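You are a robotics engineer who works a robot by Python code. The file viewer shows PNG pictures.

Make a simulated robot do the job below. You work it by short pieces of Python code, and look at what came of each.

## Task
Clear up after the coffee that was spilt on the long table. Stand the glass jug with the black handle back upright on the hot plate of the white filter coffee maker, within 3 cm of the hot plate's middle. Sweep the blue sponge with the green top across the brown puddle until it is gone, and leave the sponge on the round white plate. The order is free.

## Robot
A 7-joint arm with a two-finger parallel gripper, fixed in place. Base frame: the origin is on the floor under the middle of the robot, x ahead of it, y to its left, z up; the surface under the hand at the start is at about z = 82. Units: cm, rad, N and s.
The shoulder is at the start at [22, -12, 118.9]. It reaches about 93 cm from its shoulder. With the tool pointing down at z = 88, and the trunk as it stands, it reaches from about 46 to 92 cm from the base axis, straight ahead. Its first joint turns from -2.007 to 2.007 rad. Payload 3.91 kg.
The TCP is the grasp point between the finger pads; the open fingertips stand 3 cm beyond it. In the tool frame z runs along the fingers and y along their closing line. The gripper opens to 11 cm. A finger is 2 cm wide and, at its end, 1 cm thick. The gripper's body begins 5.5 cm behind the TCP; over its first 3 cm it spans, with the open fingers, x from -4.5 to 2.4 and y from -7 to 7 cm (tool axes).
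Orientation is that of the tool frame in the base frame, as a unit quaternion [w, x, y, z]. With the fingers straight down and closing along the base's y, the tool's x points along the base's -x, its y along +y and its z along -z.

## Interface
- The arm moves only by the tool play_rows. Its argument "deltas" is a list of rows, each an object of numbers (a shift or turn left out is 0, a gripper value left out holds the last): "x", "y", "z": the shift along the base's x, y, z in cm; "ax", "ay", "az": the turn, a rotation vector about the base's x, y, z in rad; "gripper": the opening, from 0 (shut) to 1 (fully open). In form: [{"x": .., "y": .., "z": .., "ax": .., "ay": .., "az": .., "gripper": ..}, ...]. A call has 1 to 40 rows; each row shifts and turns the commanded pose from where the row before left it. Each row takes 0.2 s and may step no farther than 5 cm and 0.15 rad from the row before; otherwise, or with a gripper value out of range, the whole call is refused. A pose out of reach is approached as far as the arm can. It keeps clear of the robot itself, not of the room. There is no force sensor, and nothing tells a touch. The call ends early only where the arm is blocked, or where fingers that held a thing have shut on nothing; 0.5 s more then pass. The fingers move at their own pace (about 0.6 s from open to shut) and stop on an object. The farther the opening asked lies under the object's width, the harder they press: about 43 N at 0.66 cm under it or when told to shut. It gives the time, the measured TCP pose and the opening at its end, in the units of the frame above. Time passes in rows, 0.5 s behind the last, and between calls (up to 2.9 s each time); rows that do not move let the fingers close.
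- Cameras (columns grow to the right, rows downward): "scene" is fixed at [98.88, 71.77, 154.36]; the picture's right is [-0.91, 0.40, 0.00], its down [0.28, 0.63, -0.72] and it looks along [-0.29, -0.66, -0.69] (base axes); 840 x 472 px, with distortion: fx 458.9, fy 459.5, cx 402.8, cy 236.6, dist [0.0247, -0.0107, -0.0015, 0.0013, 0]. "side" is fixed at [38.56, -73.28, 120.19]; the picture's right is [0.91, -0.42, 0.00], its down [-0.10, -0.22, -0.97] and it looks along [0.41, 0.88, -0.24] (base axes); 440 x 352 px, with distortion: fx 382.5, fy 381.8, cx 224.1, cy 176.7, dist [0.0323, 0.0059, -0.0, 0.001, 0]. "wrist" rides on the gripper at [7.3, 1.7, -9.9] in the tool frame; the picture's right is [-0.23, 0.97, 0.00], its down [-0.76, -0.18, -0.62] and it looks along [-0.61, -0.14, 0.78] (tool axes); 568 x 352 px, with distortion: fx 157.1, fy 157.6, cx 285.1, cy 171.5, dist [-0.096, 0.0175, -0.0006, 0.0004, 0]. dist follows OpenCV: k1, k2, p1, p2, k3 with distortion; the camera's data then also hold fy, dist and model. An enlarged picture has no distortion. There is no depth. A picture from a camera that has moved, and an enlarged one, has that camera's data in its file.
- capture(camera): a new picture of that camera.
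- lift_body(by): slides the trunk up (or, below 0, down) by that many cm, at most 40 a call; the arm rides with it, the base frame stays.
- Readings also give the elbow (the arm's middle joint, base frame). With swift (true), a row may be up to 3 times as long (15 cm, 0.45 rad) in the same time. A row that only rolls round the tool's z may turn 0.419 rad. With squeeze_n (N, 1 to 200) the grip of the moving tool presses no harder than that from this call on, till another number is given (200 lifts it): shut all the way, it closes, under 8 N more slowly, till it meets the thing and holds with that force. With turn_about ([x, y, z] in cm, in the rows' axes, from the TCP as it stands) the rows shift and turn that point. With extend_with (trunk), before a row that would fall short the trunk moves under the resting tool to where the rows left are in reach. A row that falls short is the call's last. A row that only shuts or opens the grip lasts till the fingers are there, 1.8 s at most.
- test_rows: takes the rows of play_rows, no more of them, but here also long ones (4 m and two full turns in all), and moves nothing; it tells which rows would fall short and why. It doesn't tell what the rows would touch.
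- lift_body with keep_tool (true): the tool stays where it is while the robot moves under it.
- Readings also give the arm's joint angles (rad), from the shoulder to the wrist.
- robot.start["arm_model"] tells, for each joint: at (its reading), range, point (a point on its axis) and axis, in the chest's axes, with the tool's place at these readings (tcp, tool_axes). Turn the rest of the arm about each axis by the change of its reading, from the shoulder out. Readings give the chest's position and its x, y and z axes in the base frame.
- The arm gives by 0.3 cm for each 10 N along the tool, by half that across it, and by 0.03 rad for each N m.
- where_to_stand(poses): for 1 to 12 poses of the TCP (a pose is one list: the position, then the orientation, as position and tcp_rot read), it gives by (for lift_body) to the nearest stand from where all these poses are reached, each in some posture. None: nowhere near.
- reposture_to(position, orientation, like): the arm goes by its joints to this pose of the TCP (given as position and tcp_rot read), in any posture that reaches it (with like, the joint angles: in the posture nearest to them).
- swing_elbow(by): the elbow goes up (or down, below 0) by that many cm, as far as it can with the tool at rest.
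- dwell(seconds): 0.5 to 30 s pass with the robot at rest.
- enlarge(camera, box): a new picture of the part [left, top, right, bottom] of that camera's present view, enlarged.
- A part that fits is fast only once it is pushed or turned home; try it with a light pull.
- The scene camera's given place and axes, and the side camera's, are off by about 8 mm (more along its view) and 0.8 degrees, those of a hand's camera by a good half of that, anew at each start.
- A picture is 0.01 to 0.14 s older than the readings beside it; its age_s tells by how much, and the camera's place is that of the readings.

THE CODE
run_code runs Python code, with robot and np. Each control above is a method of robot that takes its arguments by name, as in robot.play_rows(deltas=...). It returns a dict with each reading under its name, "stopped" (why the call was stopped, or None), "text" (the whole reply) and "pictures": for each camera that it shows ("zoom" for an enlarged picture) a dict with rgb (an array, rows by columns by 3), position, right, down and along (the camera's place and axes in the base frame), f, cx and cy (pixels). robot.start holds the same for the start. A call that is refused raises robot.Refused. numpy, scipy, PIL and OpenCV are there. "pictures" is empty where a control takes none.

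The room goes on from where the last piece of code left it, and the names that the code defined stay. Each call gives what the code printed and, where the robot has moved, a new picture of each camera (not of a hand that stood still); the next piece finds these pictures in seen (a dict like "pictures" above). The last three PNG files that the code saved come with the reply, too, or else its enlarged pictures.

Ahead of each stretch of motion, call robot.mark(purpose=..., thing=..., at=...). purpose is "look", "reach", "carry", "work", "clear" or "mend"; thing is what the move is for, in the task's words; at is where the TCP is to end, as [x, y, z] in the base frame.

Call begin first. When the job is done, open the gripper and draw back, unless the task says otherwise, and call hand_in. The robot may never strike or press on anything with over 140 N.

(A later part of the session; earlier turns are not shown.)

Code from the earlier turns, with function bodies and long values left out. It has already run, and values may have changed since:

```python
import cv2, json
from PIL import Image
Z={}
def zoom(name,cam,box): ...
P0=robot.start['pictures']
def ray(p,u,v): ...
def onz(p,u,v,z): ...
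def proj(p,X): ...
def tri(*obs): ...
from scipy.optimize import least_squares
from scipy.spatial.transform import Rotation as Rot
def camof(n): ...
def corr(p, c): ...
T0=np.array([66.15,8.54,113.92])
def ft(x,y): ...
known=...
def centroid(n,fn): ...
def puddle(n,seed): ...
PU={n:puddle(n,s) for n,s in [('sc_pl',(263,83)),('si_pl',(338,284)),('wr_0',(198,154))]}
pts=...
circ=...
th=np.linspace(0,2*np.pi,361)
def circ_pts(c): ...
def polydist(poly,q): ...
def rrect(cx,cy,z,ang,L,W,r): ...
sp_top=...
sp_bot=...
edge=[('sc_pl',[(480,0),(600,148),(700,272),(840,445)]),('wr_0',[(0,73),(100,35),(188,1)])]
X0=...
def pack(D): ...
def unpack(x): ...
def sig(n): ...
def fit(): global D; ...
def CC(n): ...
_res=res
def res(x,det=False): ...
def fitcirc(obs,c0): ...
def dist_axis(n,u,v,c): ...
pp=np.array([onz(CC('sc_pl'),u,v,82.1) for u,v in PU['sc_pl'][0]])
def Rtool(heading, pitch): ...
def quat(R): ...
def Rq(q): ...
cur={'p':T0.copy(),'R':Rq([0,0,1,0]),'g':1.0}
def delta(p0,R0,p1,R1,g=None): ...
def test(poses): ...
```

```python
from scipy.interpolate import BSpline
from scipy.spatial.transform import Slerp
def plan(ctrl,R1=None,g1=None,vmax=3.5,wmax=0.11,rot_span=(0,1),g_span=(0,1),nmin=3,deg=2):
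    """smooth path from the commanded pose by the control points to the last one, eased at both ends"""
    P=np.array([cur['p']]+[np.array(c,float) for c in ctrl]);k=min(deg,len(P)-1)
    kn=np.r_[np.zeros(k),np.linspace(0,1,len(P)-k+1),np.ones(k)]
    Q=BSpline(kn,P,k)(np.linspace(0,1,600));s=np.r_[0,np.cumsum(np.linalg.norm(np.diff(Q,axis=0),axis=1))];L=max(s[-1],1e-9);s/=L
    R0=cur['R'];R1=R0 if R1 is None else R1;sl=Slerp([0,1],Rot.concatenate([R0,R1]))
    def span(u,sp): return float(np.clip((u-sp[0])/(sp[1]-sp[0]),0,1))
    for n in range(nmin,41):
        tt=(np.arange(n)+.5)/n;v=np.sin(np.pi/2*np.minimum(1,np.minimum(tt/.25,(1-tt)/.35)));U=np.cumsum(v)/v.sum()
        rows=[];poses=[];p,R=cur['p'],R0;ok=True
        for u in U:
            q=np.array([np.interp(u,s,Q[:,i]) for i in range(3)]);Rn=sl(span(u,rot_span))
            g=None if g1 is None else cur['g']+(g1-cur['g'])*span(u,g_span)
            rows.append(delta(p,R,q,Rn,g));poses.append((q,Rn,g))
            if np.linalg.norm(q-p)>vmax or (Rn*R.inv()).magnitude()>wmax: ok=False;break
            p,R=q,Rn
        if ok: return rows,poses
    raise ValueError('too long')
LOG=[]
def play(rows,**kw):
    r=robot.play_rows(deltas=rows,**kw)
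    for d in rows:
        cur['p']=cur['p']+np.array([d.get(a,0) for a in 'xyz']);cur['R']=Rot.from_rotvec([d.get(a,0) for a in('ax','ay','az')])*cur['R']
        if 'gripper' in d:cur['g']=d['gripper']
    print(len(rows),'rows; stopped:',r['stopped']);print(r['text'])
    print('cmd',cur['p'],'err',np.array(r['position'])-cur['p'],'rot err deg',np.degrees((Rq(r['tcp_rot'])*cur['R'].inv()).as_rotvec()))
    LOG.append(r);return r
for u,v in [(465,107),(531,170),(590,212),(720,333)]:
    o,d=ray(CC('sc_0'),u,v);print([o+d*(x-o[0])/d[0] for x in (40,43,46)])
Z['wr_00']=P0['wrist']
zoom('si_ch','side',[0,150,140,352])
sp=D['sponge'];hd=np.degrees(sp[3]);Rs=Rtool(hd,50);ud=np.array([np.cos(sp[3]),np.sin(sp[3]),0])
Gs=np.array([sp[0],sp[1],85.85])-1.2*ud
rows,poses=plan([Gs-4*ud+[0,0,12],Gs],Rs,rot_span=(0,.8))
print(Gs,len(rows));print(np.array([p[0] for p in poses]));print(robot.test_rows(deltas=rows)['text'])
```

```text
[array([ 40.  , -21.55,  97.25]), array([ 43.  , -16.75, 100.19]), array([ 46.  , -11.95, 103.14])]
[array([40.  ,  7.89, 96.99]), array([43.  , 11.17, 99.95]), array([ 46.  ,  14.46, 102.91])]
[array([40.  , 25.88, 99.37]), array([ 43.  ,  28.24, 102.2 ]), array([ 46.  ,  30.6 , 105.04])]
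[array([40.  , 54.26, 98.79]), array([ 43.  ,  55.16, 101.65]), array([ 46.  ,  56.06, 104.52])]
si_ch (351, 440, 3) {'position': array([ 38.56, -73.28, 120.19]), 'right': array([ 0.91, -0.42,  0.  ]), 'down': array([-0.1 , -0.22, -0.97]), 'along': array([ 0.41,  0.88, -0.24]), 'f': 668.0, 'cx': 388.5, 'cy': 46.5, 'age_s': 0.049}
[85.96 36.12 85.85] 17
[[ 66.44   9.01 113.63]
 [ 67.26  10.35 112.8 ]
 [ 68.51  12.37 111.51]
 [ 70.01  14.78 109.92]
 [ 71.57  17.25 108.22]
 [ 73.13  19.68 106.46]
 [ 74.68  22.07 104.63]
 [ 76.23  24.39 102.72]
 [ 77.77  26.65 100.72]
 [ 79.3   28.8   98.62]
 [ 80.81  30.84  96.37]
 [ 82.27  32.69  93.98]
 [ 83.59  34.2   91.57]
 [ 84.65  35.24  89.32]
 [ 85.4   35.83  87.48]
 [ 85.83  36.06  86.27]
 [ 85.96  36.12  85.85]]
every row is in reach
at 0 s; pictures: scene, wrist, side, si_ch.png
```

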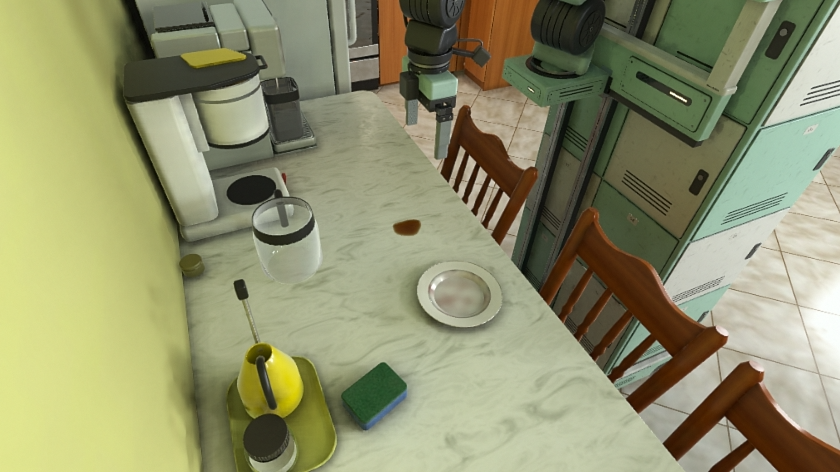

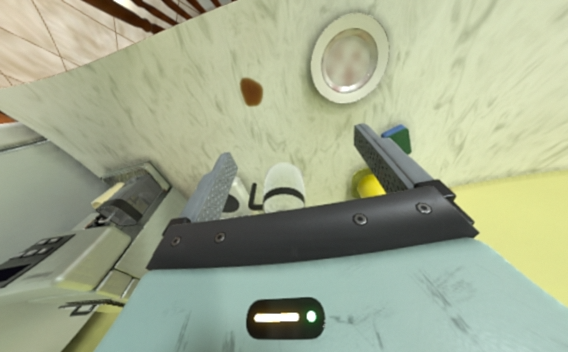

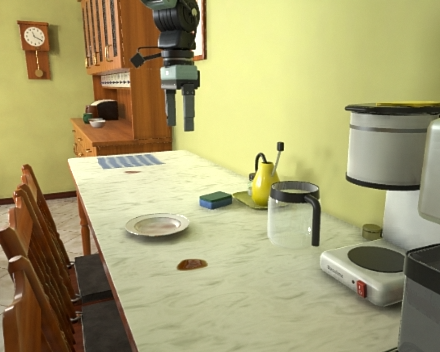

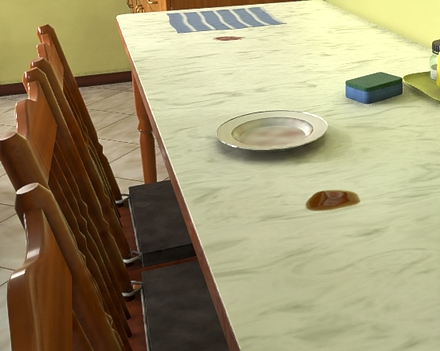

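```python
print('chair posts',tri((CC('sc_f'),632,108),(CC('si_ch'),28,186)),tri((CC('sc_0'),590,211),(CC('si_ch'),10,136)))
robot.mark(purpose='reach',thing='blue sponge with the green top',at=[float(v) for v in Gs])
r=play(rows)
zoom('sc_g1','scene',[320,320,440,440])
zoom('si_g1','side',[170,150,250,215])
zoom('wr_g1','wrist',[150,60,470,260])
```

```text
chair posts (array([ 36.74, -22.78,  98.23]), [2.86, 2.86]) (array([29.68, 17.84, 90.12]), [0.22, 0.22])
17 rows; stopped: None
t: 4.6
position: [86.05, 36.32, 86.02]
tcp_rot: [0.336, -0.157, 0.927, 0.055]
grip_width: 10.99
joint angles: [-0.768, 1.471, -0.171, 0.749, -0.419, 0.318, 0.829]
elbow: [49.84, 14.16, 119.16]
joints allow a turn about the tool's z of: [2.967, -4.189]
trunk travel left (down, up): [-76.4, 22.6]
chest position: [22.12, 0.03, 118.94]
chest axes: [[1.0, 0.0, -0.0011], [0.0, 1.0, -0.0002], [0.0011, 0.0002, 1.0]]
cmd [85.96 36.12 85.85] err [0.09 0.2  0.17] rot err deg [-0.25  0.11 -0.19]
sc_g1 (475, 840, 3) {'position': array([ 98.88,  71.77, 154.36]), 'right': array([-0.91,  0.4 ,  0.  ]), 'down': array([ 0.28,  0.63, -0.72]), 'along': array([-0.29, -0.66, -0.69]), 'f': 1823.5, 'cx': 510.6, 'cy': -331.0, 'age_s': 0.031}
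si_g1 (351, 440, 3) {'position': array([ 38.56, -73.28, 120.19]), 'right': array([ 0.91, -0.42,  0.  ]), 'down': array([-0.1 , -0.22, -0.97]), 'along': array([ 0.41,  0.88, -0.24]), 'f': 2059.3, 'cx': 295.9, 'cy': 144.0, 'age_s': 0.031}
wr_g1 (351, 568, 3) {'position': array([74.23, 33.94, 88.82]), 'right': array([-0.15,  0.98,  0.14]), 'down': array([ 0.23, -0.1 ,  0.97]), 'along': array([ 0.96,  0.18, -0.21]), 'f': 241.3, 'cx': 237.3, 'cy': 195.3, 'age_s': 0.057}
at 5 s; pictures: scene, wrist, side, sc_g1.png, si_g1.png, wr_g1.png
```

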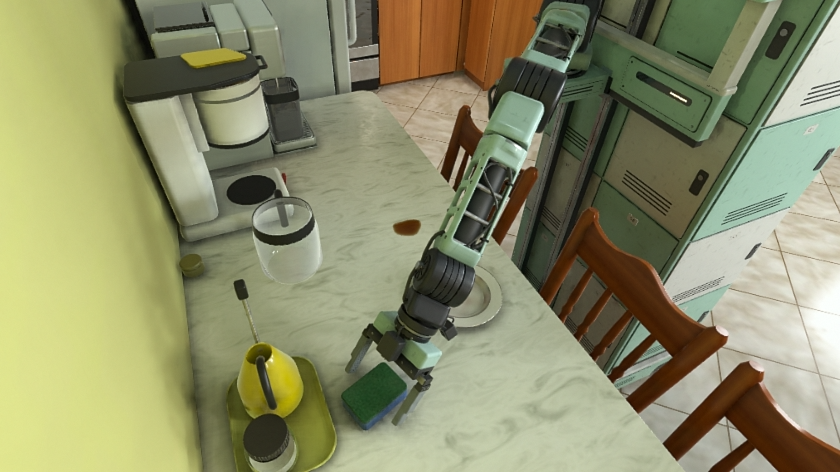

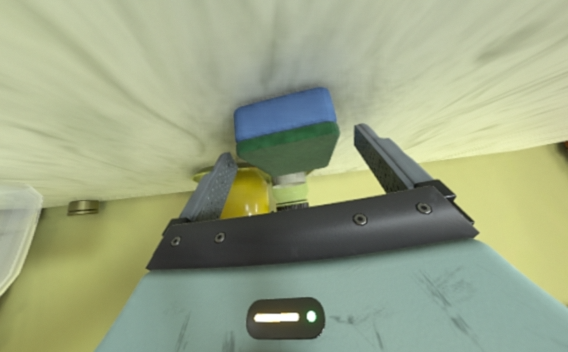

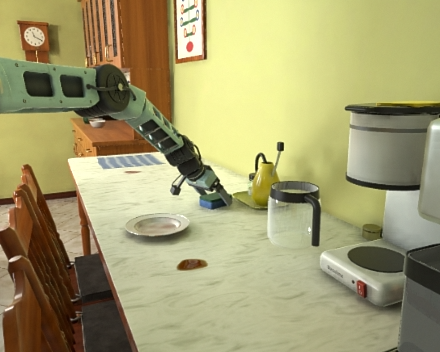

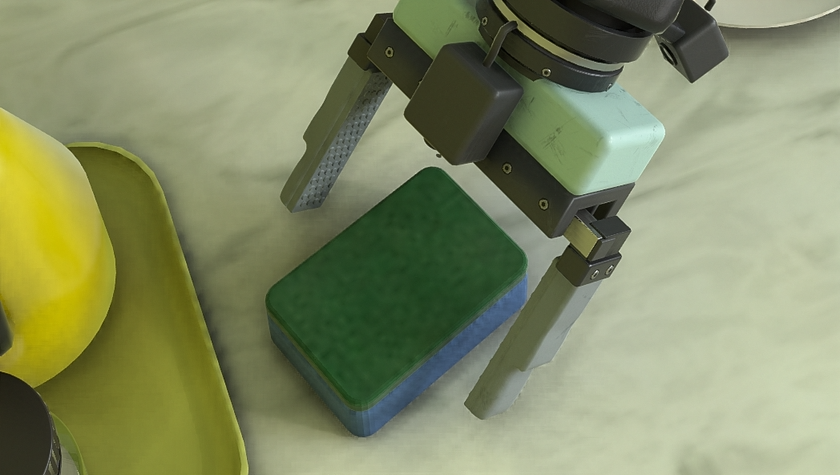

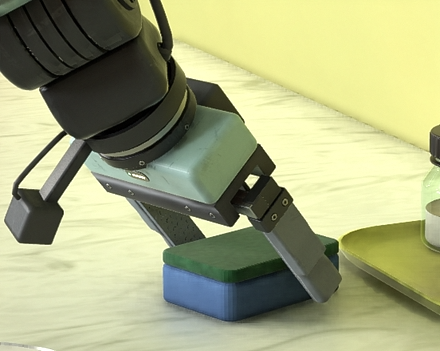

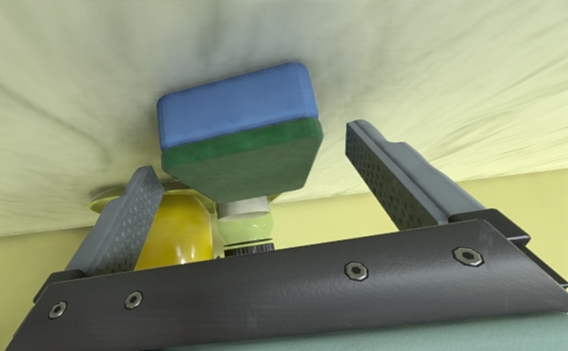

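```python
def toolpt(r,x,y,z): return np.array(r['position'])+Rq(r['tcp_rot']).apply([x,y,z])
r1=LOG[-1]
new=[('sc_g1',292,212,toolpt(r1,-1,-5.5,3)),('sc_g1',321,206,toolpt(r1,1,-5.5,3)),('sc_g1',464,403,toolpt(r1,-1,5.5,3)),('si_g1',324,304,toolpt(r1,1,-6.5,3)),('si_g1',341,280,toolpt(r1,-1,-6.5,3)),
('wr_g1',347,122,toolpt(r1,1,5.5,3)),('wr_g1',346,153,toolpt(r1,-1,5.5,3)),('wr_g1',151,165,toolpt(r1,1,-5.5,3)),('wr_g1',164,190,toolpt(r1,-1,-5.5,3))]
for n,u,v,X in new: print(n,(u,v),proj(CC(n),X)[0])
known+=new
sp_bot.append(('wr_g1',[(170,93),(230,78),(290,62)]))
sp_top.append(('wr_g1',[(180,182),(205,198),(250,199),(290,191),(310,172),(318,150)]))
fit()
robot.mark(purpose='reach',thing='blue sponge with the green top',at=[float(v) for v in Gs])
r=play([{'gripper':0.0}],squeeze_n=35)
zoom('sc_g2','scene',[320,320,440,440])
zoom('si_g2','side',[170,150,250,215])
zoom('wr_g2','wrist',[150,60,470,260])
```

```text
sc_g1 (292, 212) [286.95 223.78]
sc_g1 (321, 206) [317.46 217.36]
sc_g1 (464, 403) [458.64 415.26]
si_g1 (324, 304) [327.58 300.44]
si_g1 (341, 280) [345.98 273.89]
wr_g1 (347, 122) [346.83 123.71]
wr_g1 (346, 153) [345.44 156.57]
wr_g1 (151, 165) [153.01 165.94]
wr_g1 (164, 190) [166.94 192.05]
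scene [ 0.258 -0.221 -0.659 -0.     0.005 -0.016] +- [0.26  0.267 0.124 0.003 0.003 0.002]
side [ 0.017 -0.295  0.6    0.003  0.007  0.003] +- [0.23  0.185 0.26  0.002 0.002 0.003]
wrist [-0.482 -0.048  0.645 -0.002 -0.001  0.007] +- [0.064 0.057 0.066 0.003 0.003 0.003]
puddle [65.117 -0.127 82.052] +- [0.107 0.151 0.073]
hend [91.799 -8.551 84.909] +- [0.118 0.132 0.113]
hknee [91.851 -8.217 94.198] +- [0.194 0.237 0.19 ]
rim [92.707  1.356 96.186  5.727] +- [0.07  0.089 0.073 0.026]
hot [ 96.363 -21.96   86.738   5.771] +- [0.13  0.159 0.121 0.036]
plate [64.076 23.068 83.854  8.523] +- [0.061 0.081 0.07  0.027]
sponge [87.453 36.871 85.134  0.335  9.39   6.42   0.744] +- [0.052 0.051 0.05  0.006 0.049 0.049 0.088]
table [82.031] +- [0.056]
edge [48.45   0.003] +- [0.165 0.006]
{'prscene': 0.78, 'prside': 0.47, 'prwrist': 0.94, 'known': 0.81, 'puddle': 0.67, 'hend': 0.4, 'hknee': 0.12, 'rim': 0.56, 'hot': 0.92, 'plate': 0.76, 'sptop': 0.38, 'spbot': 0.29, 'edge': 0.81, 'pz': 0.41, 'r': 0.44}
1 rows; stopped: None
t: 8.0
position: [85.98, 36.25, 86.25]
tcp_rot: [0.34, -0.158, 0.926, 0.056]
grip_width: 1.8
joint angles: [-0.773, 1.464, -0.183, 0.764, -0.419, 0.302, 0.838]
elbow: [49.78, 14.48, 119.23]
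joints allow a turn about the tool's z of: [2.967, -4.189]
trunk travel left (down, up): [-76.4, 22.6]
chest position: [22.09, 0.02, 118.95]
chest axes: [[1.0, 0.0, -0.0009], [0.0, 1.0, -0.0001], [0.0009, 0.0001, 1.0]]
cmd [85.96 36.12 85.85] err [0.02 0.13 0.4 ] rot err deg [-0.11 -0.34 -0.05]
sc_g2 (475, 840, 3) {'position': array([ 98.88,  71.77, 154.36]), 'right': array([-0.91,  0.4 ,  0.  ]), 'down': array([ 0.28,  0.63, -0.72]), 'along': array([-0.29, -0.66, -0.69]), 'f': 1823.5, 'cx': 510.6, 'cy': -331.0, 'age_s': 0.052}
si_g2 (351, 440, 3) {'position': array([ 38.56, -73.28, 120.19]), 'right': array([ 0.91, -0.42,  0.  ]), 'down': array([-0.1 , -0.22, -0.97]), 'along': array([ 0.41,  0.88, -0.24]), 'f': 2059.3, 'cx': 295.9, 'cy': 144.0, 'age_s': 0.051}
wr_g2 (351, 568, 3) {'position': array([74.18, 33.88, 89.02]), 'right': array([-0.16,  0.98,  0.14]), 'down': array([ 0.23, -0.11,  0.97]), 'along': array([ 0.96,  0.19, -0.2 ]), 'f': 241.3, 'cx': 237.3, 'cy': 195.3, 'age_s': 0.044}
at 8 s; pictures: scene, wrist, side, sc_g2.png, si_g2.png, wr_g2.png
```

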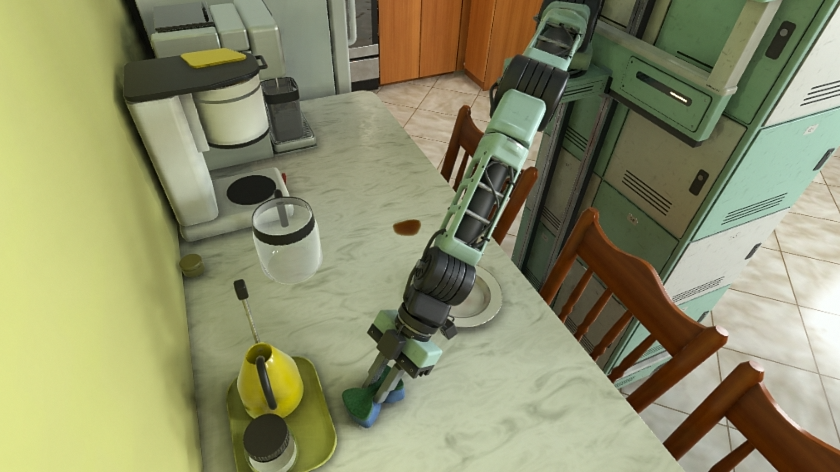

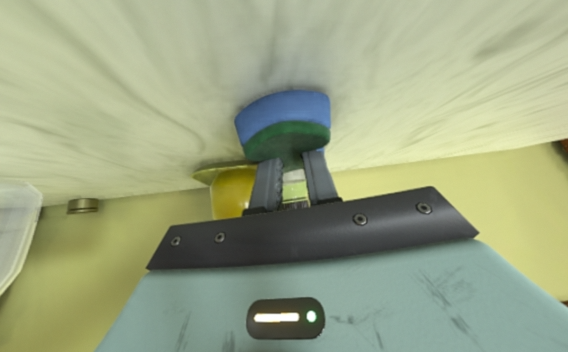

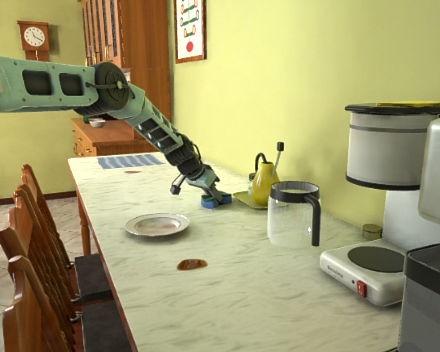

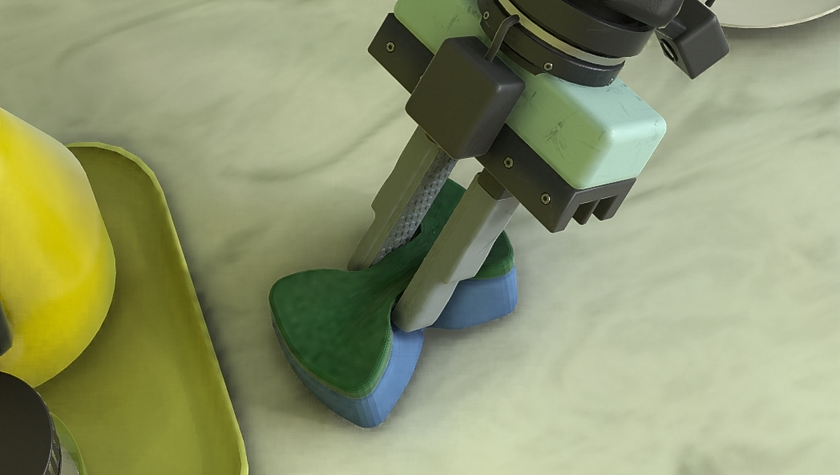

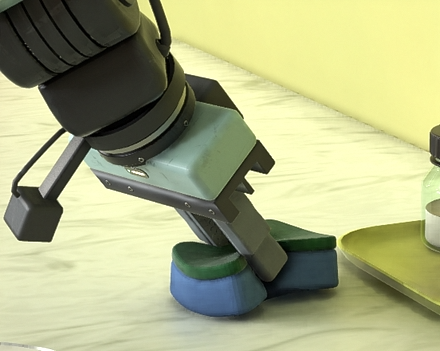

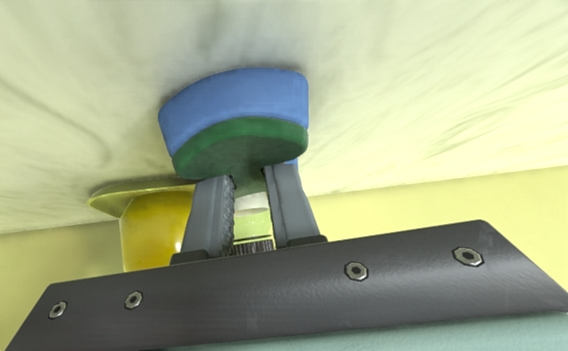

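```python
robot.mark(purpose='mend',thing='blue sponge with the green top',at=[float(v) for v in Gs])
r=play([{'gripper':0.42}])
zoom('sc_g2','scene',[320,320,440,440])
zoom('si_g2','side',[170,150,250,215])
zoom('wr_g2','wrist',[150,60,470,260])
```

```text
1 rows; stopped: None
t: 8.8
position: [86.06, 36.31, 86.0]
tcp_rot: [0.335, -0.157, 0.927, 0.059]
grip_width: 4.67
joint angles: [-0.766, 1.466, -0.171, 0.761, -0.417, 0.305, 0.829]
elbow: [50.27, 13.94, 118.94]
joints allow a turn about the tool's z of: [2.967, -4.189]
trunk travel left (down, up): [-76.4, 22.6]
chest position: [22.11, 0.03, 118.94]
chest axes: [[1.0, 0.0, -0.0011], [0.0, 1.0, -0.0002], [0.0011, 0.0002, 1.0]]
cmd [85.96 36.12 85.85] err [0.1  0.19 0.15] rot err deg [ 0.15  0.29 -0.03]
sc_g2 (475, 840, 3) {'position': array([ 98.88,  71.77, 154.36]), 'right': array([-0.91,  0.4 ,  0.  ]), 'down': array([ 0.28,  0.63, -0.72]), 'along': array([-0.29, -0.66, -0.69]), 'f': 1823.5, 'cx': 510.6, 'cy': -331.0, 'age_s': 0.032}
si_g2 (351, 440, 3) {'position': array([ 38.56, -73.28, 120.19]), 'right': array([ 0.91, -0.42,  0.  ]), 'down': array([-0.1 , -0.22, -0.97]), 'along': array([ 0.41,  0.88, -0.24]), 'f': 2059.3, 'cx': 295.9, 'cy': 144.0, 'age_s': 0.032}
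wr_g2 (351, 568, 3) {'position': array([74.03, 33.84, 88.81]), 'right': array([-0.16,  0.98,  0.15]), 'down': array([ 0.23, -0.11,  0.97]), 'along': array([ 0.96,  0.19, -0.21]), 'f': 241.3, 'cx': 237.3, 'cy': 195.3, 'age_s': 0.024}
at 9 s; pictures: scene, wrist, side, sc_g2.png, si_g2.png, wr_g2.png
```

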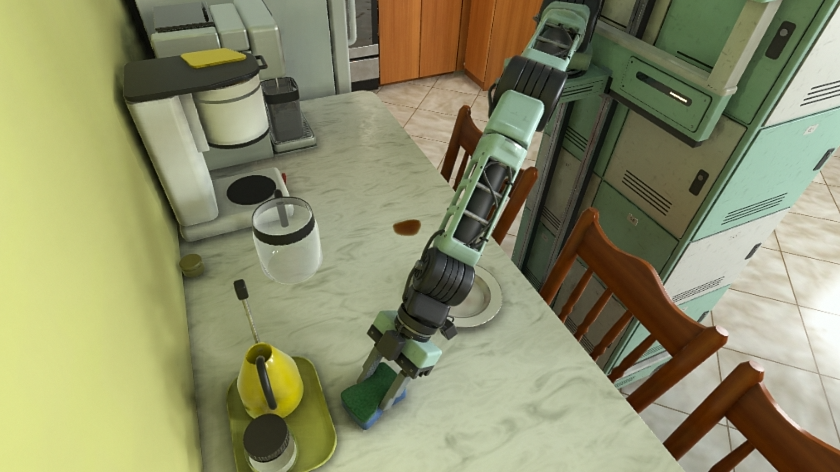

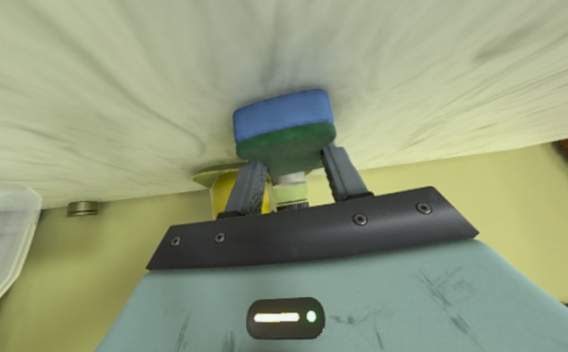

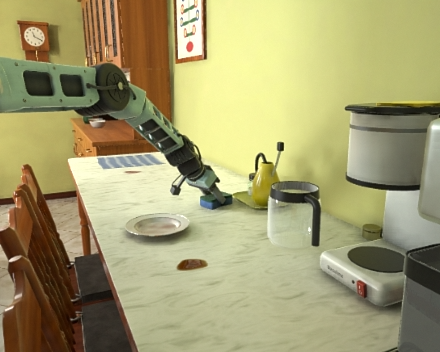

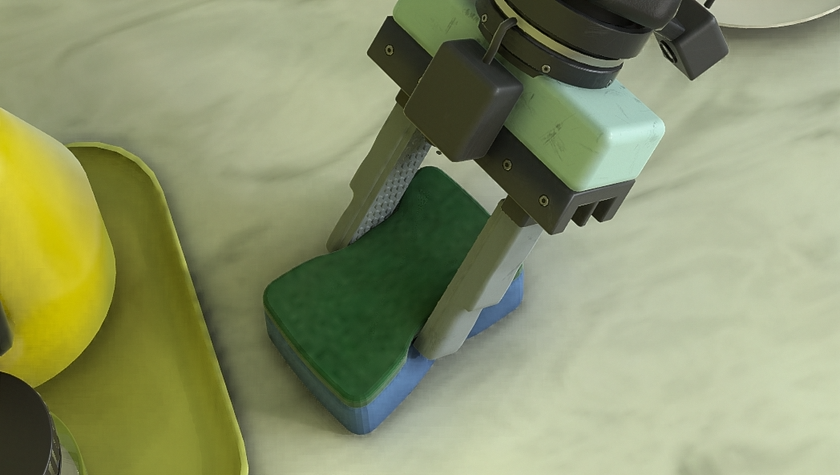

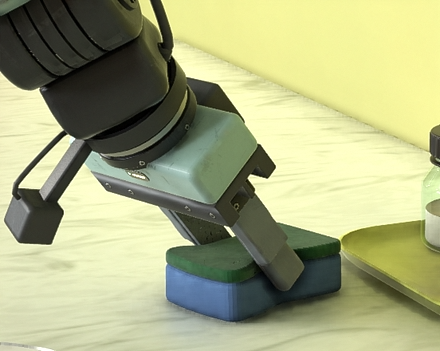

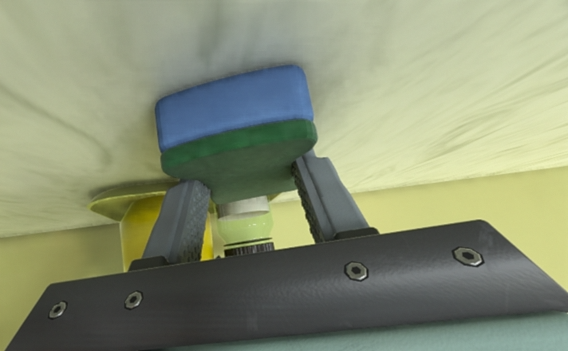

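```python
pp=np.array([onz(CC('sc_pl'),u,v,82.08) for u,v in PU['sc_pl'][0]]);print('puddle',pp.min(0),pp.max(0))
Rw=Rtool(0,50);W0=np.array([63.6,7.0,85.6])
rows,poses=plan([cur['p']+[-2,-1.5,9],W0+[1,3,9],W0],Rw,rot_span=(.1,.85))
t=robot.test_rows(deltas=rows+[{'y':-15}])['text'];print(t)
if 'every row' in t:
    robot.mark(purpose='carry',thing='blue sponge with the green top',at=[float(v) for v in W0])
    r=play(rows)
    zoom('sc_w','scene',[360,190,480,290])
    zoom('si_w','side',[135,205,225,280])
    zoom('wr_w','wrist',[150,60,470,260])
```

```text
puddle [61.58 -2.56 82.08] [68.64  2.93 82.08]
every row is in reach
17 rows; stopped: None
t: 12.6
position: [63.69, 7.17, 85.82]
tcp_rot: [0.342, 0.001, 0.94, 0.002]
grip_width: 4.63
joint angles: [-1.25, 1.243, -0.695, 2.244, -0.063, -0.623, 1.173]
elbow: [35.87, 22.33, 128.49]
joints allow a turn about the tool's z of: [4.363, -2.618]
trunk travel left (down, up): [-76.4, 22.6]
chest position: [22.07, 0.02, 118.92]
chest axes: [[1.0, 0.0, -0.0007], [0.0, 1.0, -0.0001], [0.0007, 0.0001, 1.0]]
cmd [63.6  7.  85.6] err [0.09 0.17 0.22] rot err deg [ 0.25  0.01 -0.03]
sc_w (475, 840, 3) {'position': array([ 98.88,  71.77, 154.36]), 'right': array([-0.91,  0.4 ,  0.  ]), 'down': array([ 0.28,  0.63, -0.72]), 'along': array([-0.29, -0.66, -0.69]), 'f': 2181.5, 'cx': 338.5, 'cy': 220.8, 'age_s': 0.044}
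si_w (351, 440, 3) {'position': array([ 38.56, -73.28, 120.19]), 'right': array([ 0.91, -0.42,  0.  ]), 'down': array([-0.1 , -0.22, -0.97]), 'along': array([ 0.41,  0.88, -0.24]), 'f': 1791.1, 'cx': 426.2, 'cy': -132.6, 'age_s': 0.043}
wr_w (351, 568, 3) {'position': array([51.66,  8.9 , 88.63]), 'right': array([0.18, 0.97, 0.15]), 'down': array([ 0.18, -0.18,  0.97]), 'along': array([ 0.97, -0.14, -0.21]), 'f': 241.3, 'cx': 237.3, 'cy': 195.3, 'age_s': 0.036}
at 13 s; pictures: scene, wrist, side, sc_w.png, si_w.png, wr_w.png
```

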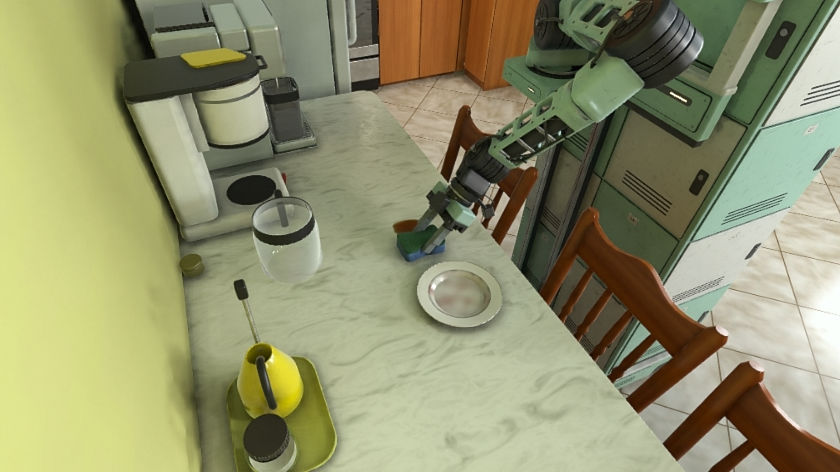

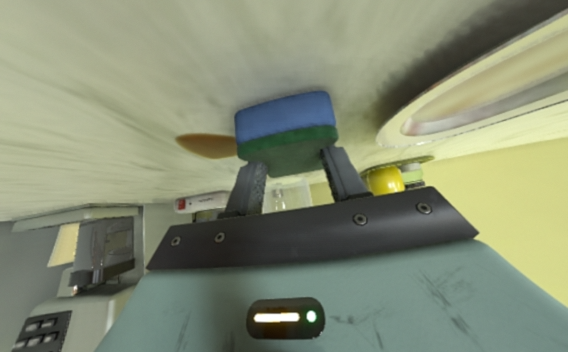

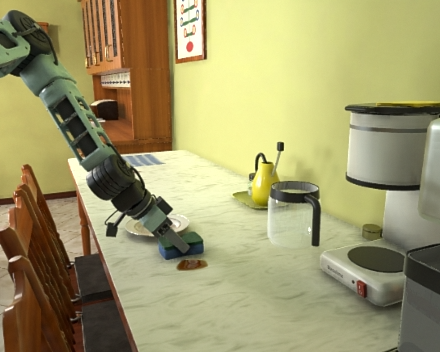

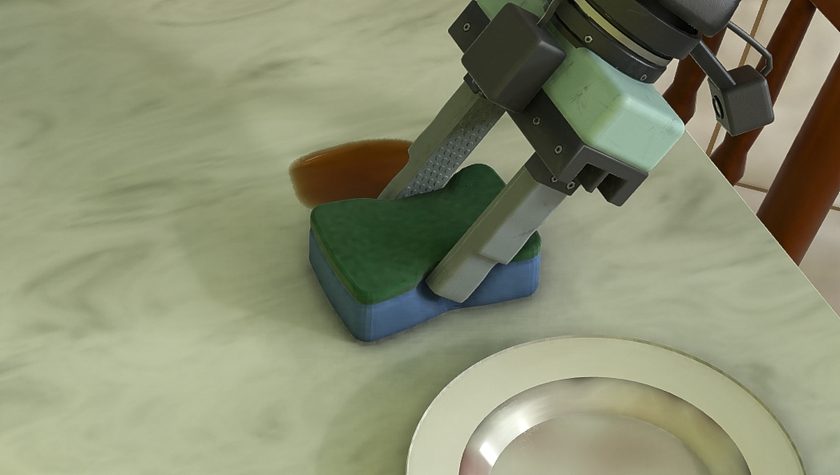

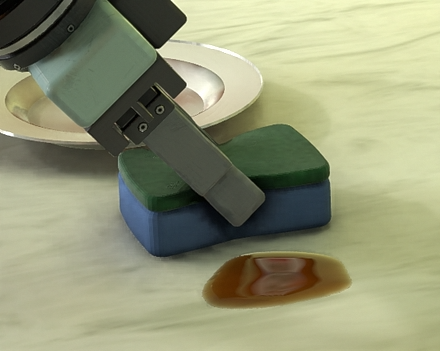

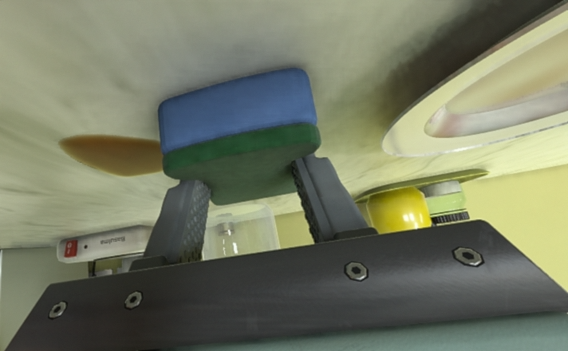

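```python
W1=np.array([63.55,-7.8,85.35])
rows,poses=plan([[63.55,6.6,85.35],[63.55,5.5,85.35],W1],vmax=1.2)
robot.mark(purpose='work',thing='brown puddle',at=[float(v) for v in W1])
r=play(rows)
zoom('sc_w','scene',[350,170,470,270])
zoom('si_w','side',[155,220,245,295])
zoom('wr_w','wrist',[150,60,470,260])
```

```text
16 rows; stopped: None
t: 16.2
position: [63.51, -7.58, 85.57]
tcp_rot: [0.342, -0.001, 0.94, 0.003]
grip_width: 4.63
joint angles: [-0.958, 1.37, -0.771, 2.398, -0.229, -1.061, 1.121]
elbow: [45.95, 17.49, 124.02]
joints allow a turn about the tool's z of: [4.712, -1.745]
trunk travel left (down, up): [-76.4, 22.6]
chest position: [22.07, 0.01, 118.97]
chest axes: [[1.0, 0.0, -0.0008], [0.0, 1.0, 0.0], [0.0008, 0.0, 1.0]]
cmd [63.55 -7.8  85.35] err [-0.04  0.22  0.22] rot err deg [0.28 0.01 0.23]
sc_w (475, 840, 3) {'position': array([ 98.88,  71.77, 154.36]), 'right': array([-0.91,  0.4 ,  0.  ]), 'down': array([ 0.28,  0.63, -0.72]), 'along': array([-0.29, -0.66, -0.69]), 'f': 2181.5, 'cx': 385.9, 'cy': 315.5, 'age_s': 0.047}
si_w (351, 440, 3) {'position': array([ 38.56, -73.28, 120.19]), 'right': array([ 0.91, -0.42,  0.  ]), 'down': array([-0.1 , -0.22, -0.97]), 'along': array([ 0.41,  0.88, -0.24]), 'f': 1793.1, 'cx': 332.7, 'cy': -203.0, 'age_s': 0.046}
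wr_w (351, 568, 3) {'position': array([51.53, -6.  , 88.41]), 'right': array([0.17, 0.97, 0.15]), 'down': array([ 0.18, -0.18,  0.97]), 'along': array([ 0.97, -0.14, -0.21]), 'f': 241.3, 'cx': 237.3, 'cy': 195.3, 'age_s': 0.039}
at 16 s; pictures: scene, wrist, side, sc_w.png, si_w.png, wr_w.png
```

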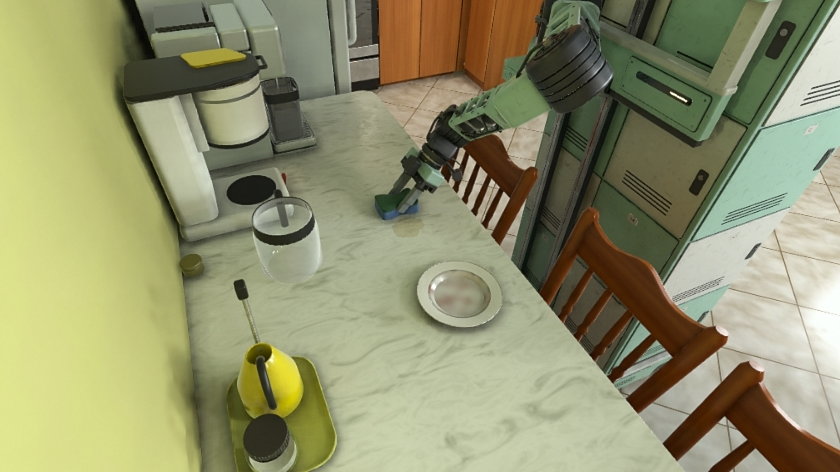

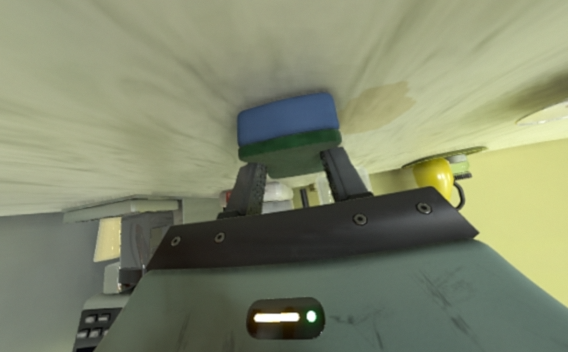

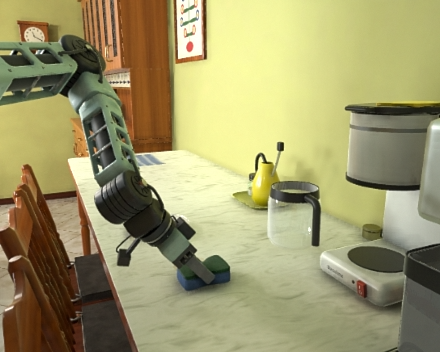

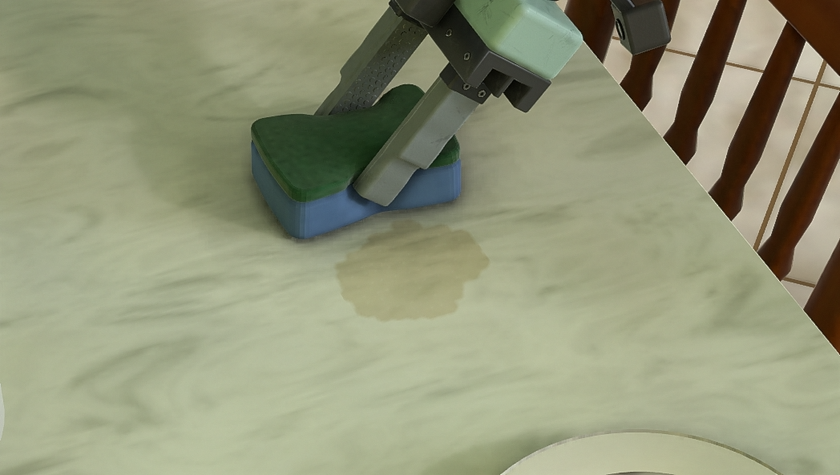

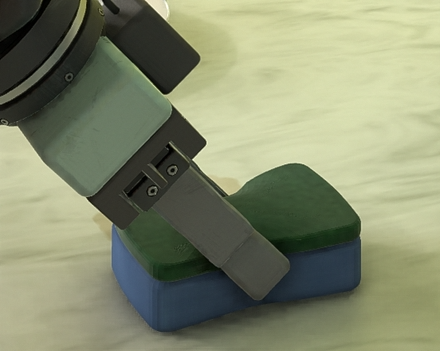

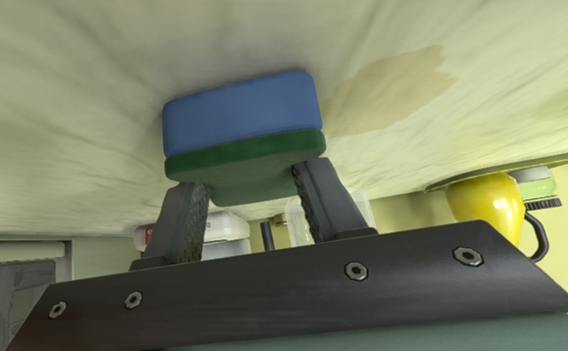

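```python
print([onz(CC('sc_w'),u,v,82.05) for u,v in [(335,272),(489,262),(400,222),(385,321),(455,313)]])
W2=np.array([63.55,7.8,85.35])
rows,poses=plan([W2],vmax=1.2)
robot.mark(purpose='work',thing='brown puddle',at=[float(v) for v in W2])
r=play(rows)
zoom('sc_w','scene',[350,170,470,270])
zoom('si_w','side',[155,220,245,295])
zoom('wr_w','wrist',[80,60,400,260])
```

```text
[array([68.54, -1.42, 82.05]), array([61.17,  0.82, 82.05]), array([64.06, -3.64, 82.05]), array([67.64,  2.74, 82.05]), array([64.28,  3.52, 82.05])]
17 rows; stopped: None
t: 19.8
position: [63.54, 7.7, 85.63]
tcp_rot: [0.343, 0.001, 0.939, -0.002]
grip_width: 4.63
joint angles: [-1.264, 1.246, -0.689, 2.232, -0.044, -0.6, 1.166]
elbow: [35.46, 22.59, 128.15]
joints allow a turn about the tool's z of: [4.363, -2.618]
trunk travel left (down, up): [-76.4, 22.6]
chest position: [22.06, 0.01, 118.91]
chest axes: [[1.0, 0.0, -0.0006], [0.0, 1.0, 0.0], [0.0006, 0.0, 1.0]]
cmd [63.55  7.8  85.35] err [-0.01 -0.1   0.28] rot err deg [-0.18 -0.13 -0.19]
sc_w (475, 840, 3) {'position': array([ 98.88,  71.77, 154.36]), 'right': array([-0.91,  0.4 ,  0.  ]), 'down': array([ 0.28,  0.63, -0.72]), 'along': array([-0.29, -0.66, -0.69]), 'f': 2181.5, 'cx': 385.9, 'cy': 315.5, 'age_s': 0.033}
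si_w (351, 440, 3) {'position': array([ 38.56, -73.28, 120.19]), 'right': array([ 0.91, -0.42,  0.  ]), 'down': array([-0.1 , -0.22, -0.97]), 'along': array([ 0.41,  0.88, -0.24]), 'f': 1793.1, 'cx': 332.7, 'cy': -203.0, 'age_s': 0.033}
wr_w (351, 568, 3) {'position': array([51.41,  9.43, 88.55]), 'right': array([0.18, 0.97, 0.14]), 'down': array([ 0.18, -0.17,  0.97]), 'along': array([ 0.97, -0.15, -0.21]), 'f': 240.0, 'cx': 368.4, 'cy': 194.9, 'age_s': 0.025}
at 20 s; pictures: scene, wrist, side, sc_w.png, si_w.png, wr_w.png
```

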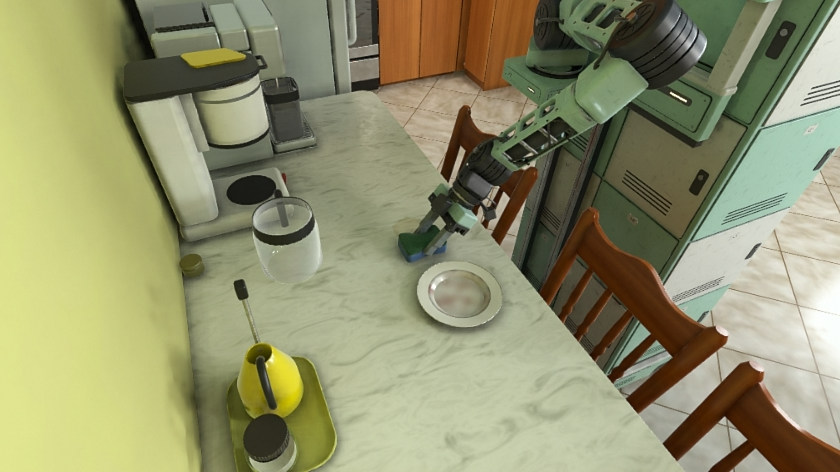

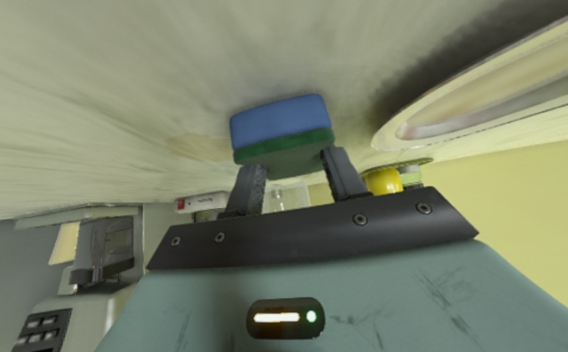

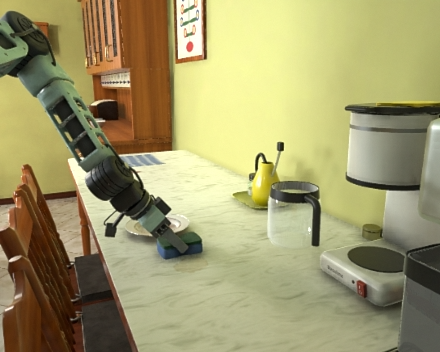

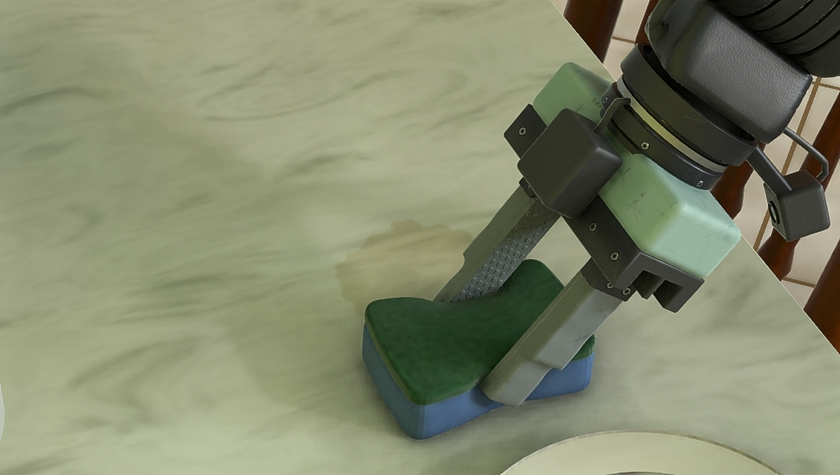

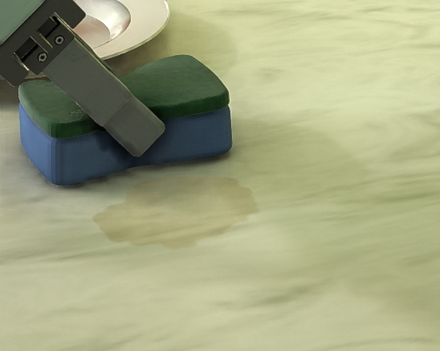

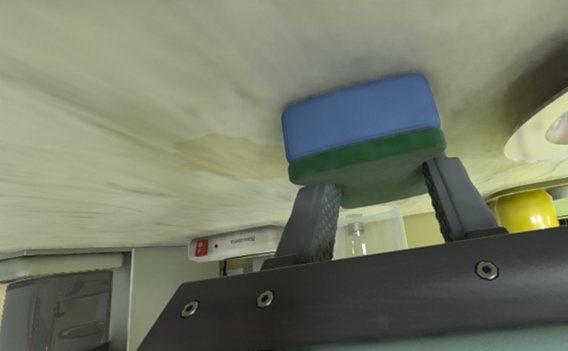

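```python
Z['sc_w2']=Z['sc_w'];Z['si_w2']=Z['si_w']
W3=np.array([63.5,-7.8,85.2])
rows,poses=plan([[63.5,7.0,85.2],[63.5,6,85.2],W3],vmax=1.2)
robot.mark(purpose='work',thing='brown puddle',at=[float(v) for v in W3])
r=play(rows)
zoom('sc_w3','scene',[350,170,470,270])
W4=np.array([63.5,7.8,85.2])
rows,poses=plan([W4],vmax=1.2)
robot.mark(purpose='work',thing='brown puddle',at=[float(v) for v in W4])
r=play(rows)
zoom('sc_w4','scene',[350,170,470,270])
zoom('si_w4','side',[155,220,245,295])
```

```text
17 rows; stopped: None
t: 23.4
position: [63.41, -7.41, 85.53]
tcp_rot: [0.344, 0.0, 0.939, 0.004]
grip_width: 4.66
joint angles: [-0.958, 1.37, -0.768, 2.398, -0.225, -1.063, 1.117]
elbow: [45.97, 17.37, 123.95]
joints allow a turn about the tool's z of: [4.538, -1.745]
trunk travel left (down, up): [-76.4, 22.6]
chest position: [22.07, 0.02, 118.92]
chest axes: [[1.0, 0.0, -0.0007], [0.0, 1.0, 0.0], [0.0007, 0.0, 1.0]]
cmd [63.5 -7.8 85.2] err [-0.09  0.39  0.33] rot err deg [ 0.43 -0.24  0.16]
sc_w3 (475, 840, 3) {'position': array([ 98.88,  71.77, 154.36]), 'right': array([-0.91,  0.4 ,  0.  ]), 'down': array([ 0.28,  0.63, -0.72]), 'along': array([-0.29, -0.66, -0.69]), 'f': 2181.5, 'cx': 385.9, 'cy': 315.5, 'age_s': 0.036}
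17 rows; stopped: None
t: 27.1
position: [63.6, 7.66, 85.61]
tcp_rot: [0.343, 0.001, 0.939, -0.002]
grip_width: 4.66
joint angles: [-1.269, 1.255, -0.693, 2.231, -0.045, -0.6, 1.176]
elbow: [35.5, 22.68, 128.14]
joints allow a turn about the tool's z of: [4.363, -2.618]
trunk travel left (down, up): [-76.4, 22.6]
chest position: [22.05, 0.0, 118.95]
chest axes: [[1.0, 0.0, -0.0006], [0.0, 1.0, 0.0001], [0.0006, -0.0001, 1.0]]
cmd [63.5  7.8 85.2] err [ 0.1  -0.14  0.41] rot err deg [-0.18 -0.13 -0.19]
sc_w4 (475, 840, 3) {'position': array([ 98.88,  71.77, 154.36]), 'right': array([-0.91,  0.4 ,  0.  ]), 'down': array([ 0.28,  0.63, -0.72]), 'along': array([-0.29, -0.66, -0.69]), 'f': 2181.5, 'cx': 385.9, 'cy': 315.5, 'age_s': 0.022}
si_w4 (351, 440, 3) {'position': array([ 38.56, -73.28, 120.19]), 'right': array([ 0.91, -0.42,  0.  ]), 'down': array([-0.1 , -0.22, -0.97]), 'along': array([ 0.41,  0.88, -0.24]), 'f': 1793.1, 'cx': 332.7, 'cy': -203.0, 'age_s': 0.021}
at 27 s; pictures: scene, wrist, side, sc_w3.png, sc_w4.png, si_w4.png
```

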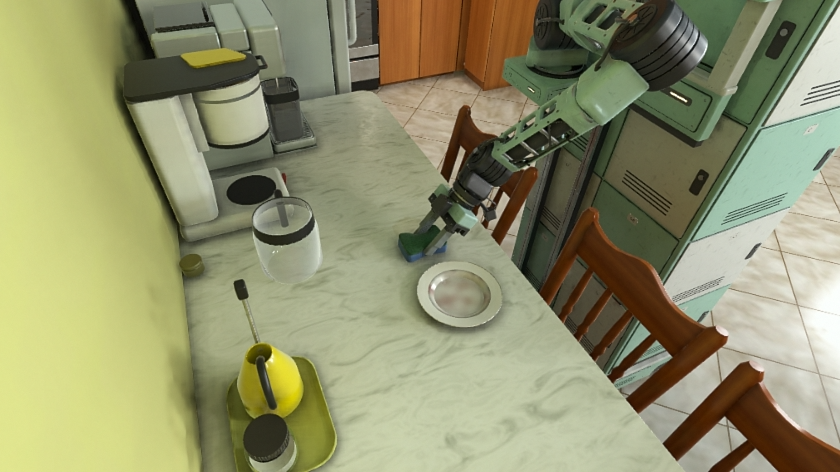

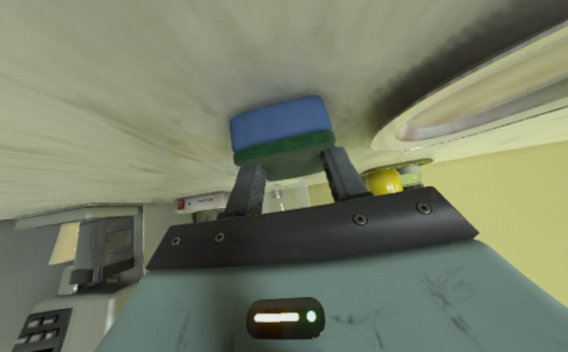

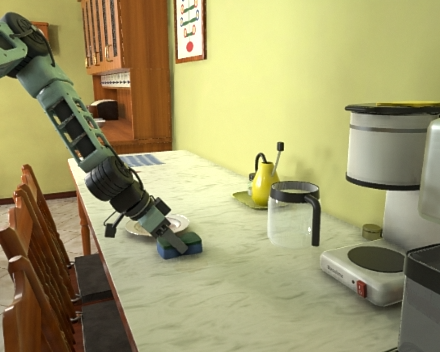

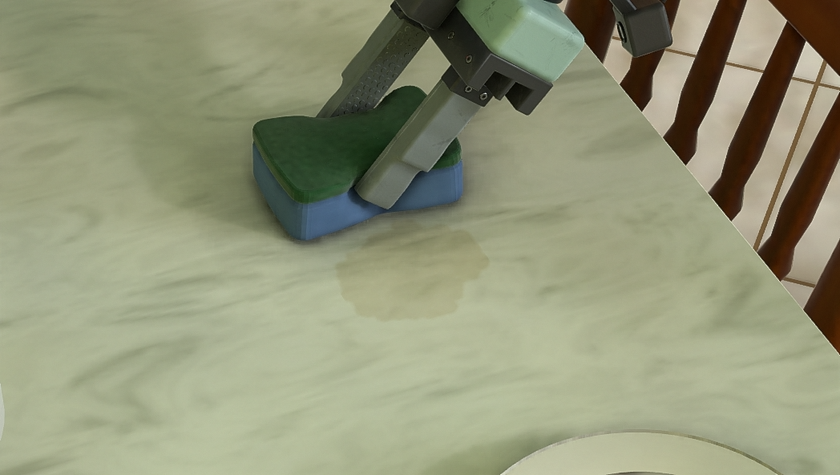

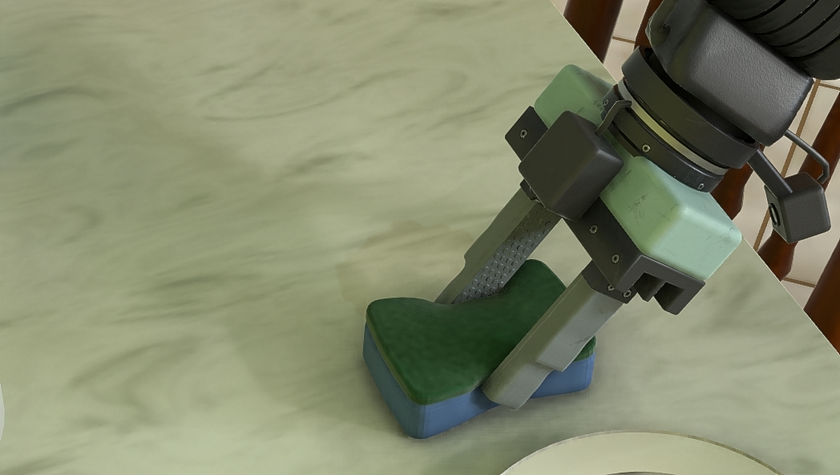

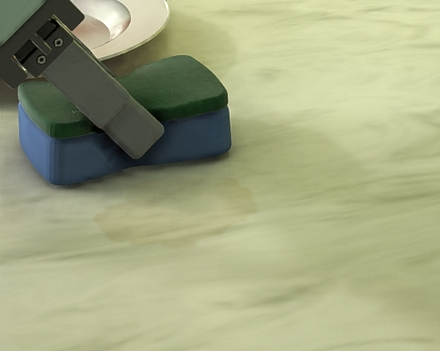

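```python
def tint(n):
    im=cv2.GaussianBlur(Z[n]['rgb'].astype(np.float32),(0,0),2)
    t=(im[...,0]-im[...,1])/(im[...,1]+1);m=np.median(t)
    return np.clip((t-m)*2000+100,0,255).astype(np.uint8)
rows,poses=plan([W3],vmax=1.2)
robot.mark(purpose='work',thing='brown puddle',at=[float(v) for v in W3])
r=play(rows)
zoom('sc_w5','scene',[350,170,470,270])
rows,poses=plan([W4],vmax=1.2)
robot.mark(purpose='work',thing='brown puddle',at=[float(v) for v in W4])
r=play(rows)
zoom('sc_w6','scene',[350,170,470,270])
zoom('si_w6','side',[155,220,245,295])
c=lambda n:tint(n)[100:400,230:560]
Image.fromarray(np.vstack([np.hstack([c('sc_w3'),c('sc_w4'),tint('si_w4')[51:351,20:350]]),np.hstack([c('sc_w5'),c('sc_w6'),tint('si_w6')[51:351,20:350]])])).save('tint.png')
```

```text
17 rows; stopped: None
t: 30.8
position: [63.56, -7.66, 85.5]
tcp_rot: [0.342, -0.001, 0.94, 0.003]
grip_width: 4.66
joint angles: [-0.956, 1.37, -0.77, 2.398, -0.227, -1.063, 1.117]
elbow: [45.98, 17.54, 123.96]
joints allow a turn about the tool's z of: [4.712, -1.745]
trunk travel left (down, up): [-76.4, 22.6]
chest position: [22.07, 0.01, 118.94]
chest axes: [[1.0, 0.0, -0.0008], [0.0, 1.0, 0.0], [0.0008, 0.0, 1.0]]
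cmd [63.5 -7.8 85.2] err [0.06 0.14 0.3 ] rot err deg [0.28 0.01 0.23]
sc_w5 (475, 840, 3) {'position': array([ 98.88,  71.77, 154.36]), 'right': array([-0.91,  0.4 ,  0.  ]), 'down': array([ 0.28,  0.63, -0.72]), 'along': array([-0.29, -0.66, -0.69]), 'f': 2181.5, 'cx': 385.9, 'cy': 315.5, 'age_s': 0.041}
17 rows; stopped: None
t: 34.6
position: [63.39, 7.74, 85.4]
tcp_rot: [0.343, 0.001, 0.939, -0.002]
grip_width: 4.66
joint angles: [-1.264, 1.253, -0.684, 2.229, -0.035, -0.599, 1.162]
elbow: [35.48, 22.57, 127.99]
joints allow a turn about the tool's z of: [4.363, -2.618]
trunk travel left (down, up): [-76.4, 22.6]
chest position: [22.11, 0.06, 119.1]
chest axes: [[1.0, 0.0, -0.0006], [0.0, 1.0, 0.0001], [0.0006, -0.0001, 1.0]]
cmd [63.5  7.8 85.2] err [-0.11 -0.06  0.2 ] rot err deg [-0.18 -0.13 -0.19]
sc_w6 (475, 840, 3) {'position': array([ 98.88,  71.77, 154.36]), 'right': array([-0.91,  0.4 ,  0.  ]), 'down': array([ 0.28,  0.63, -0.72]), 'along': array([-0.29, -0.66, -0.69]), 'f': 2181.5, 'cx': 385.9, 'cy': 315.5, 'age_s': 0.026}
si_w6 (351, 440, 3) {'position': array([ 38.56, -73.28, 120.19]), 'right': array([ 0.91, -0.42,  0.  ]), 'down': array([-0.1 , -0.22, -0.97]), 'along': array([ 0.41,  0.88, -0.24]), 'f': 1793.1, 'cx': 332.7, 'cy': -203.0, 'age_s': 0.026}
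at 35 s; pictures: scene, wrist, side, sc_w6.png, si_w6.png, tint.png
```

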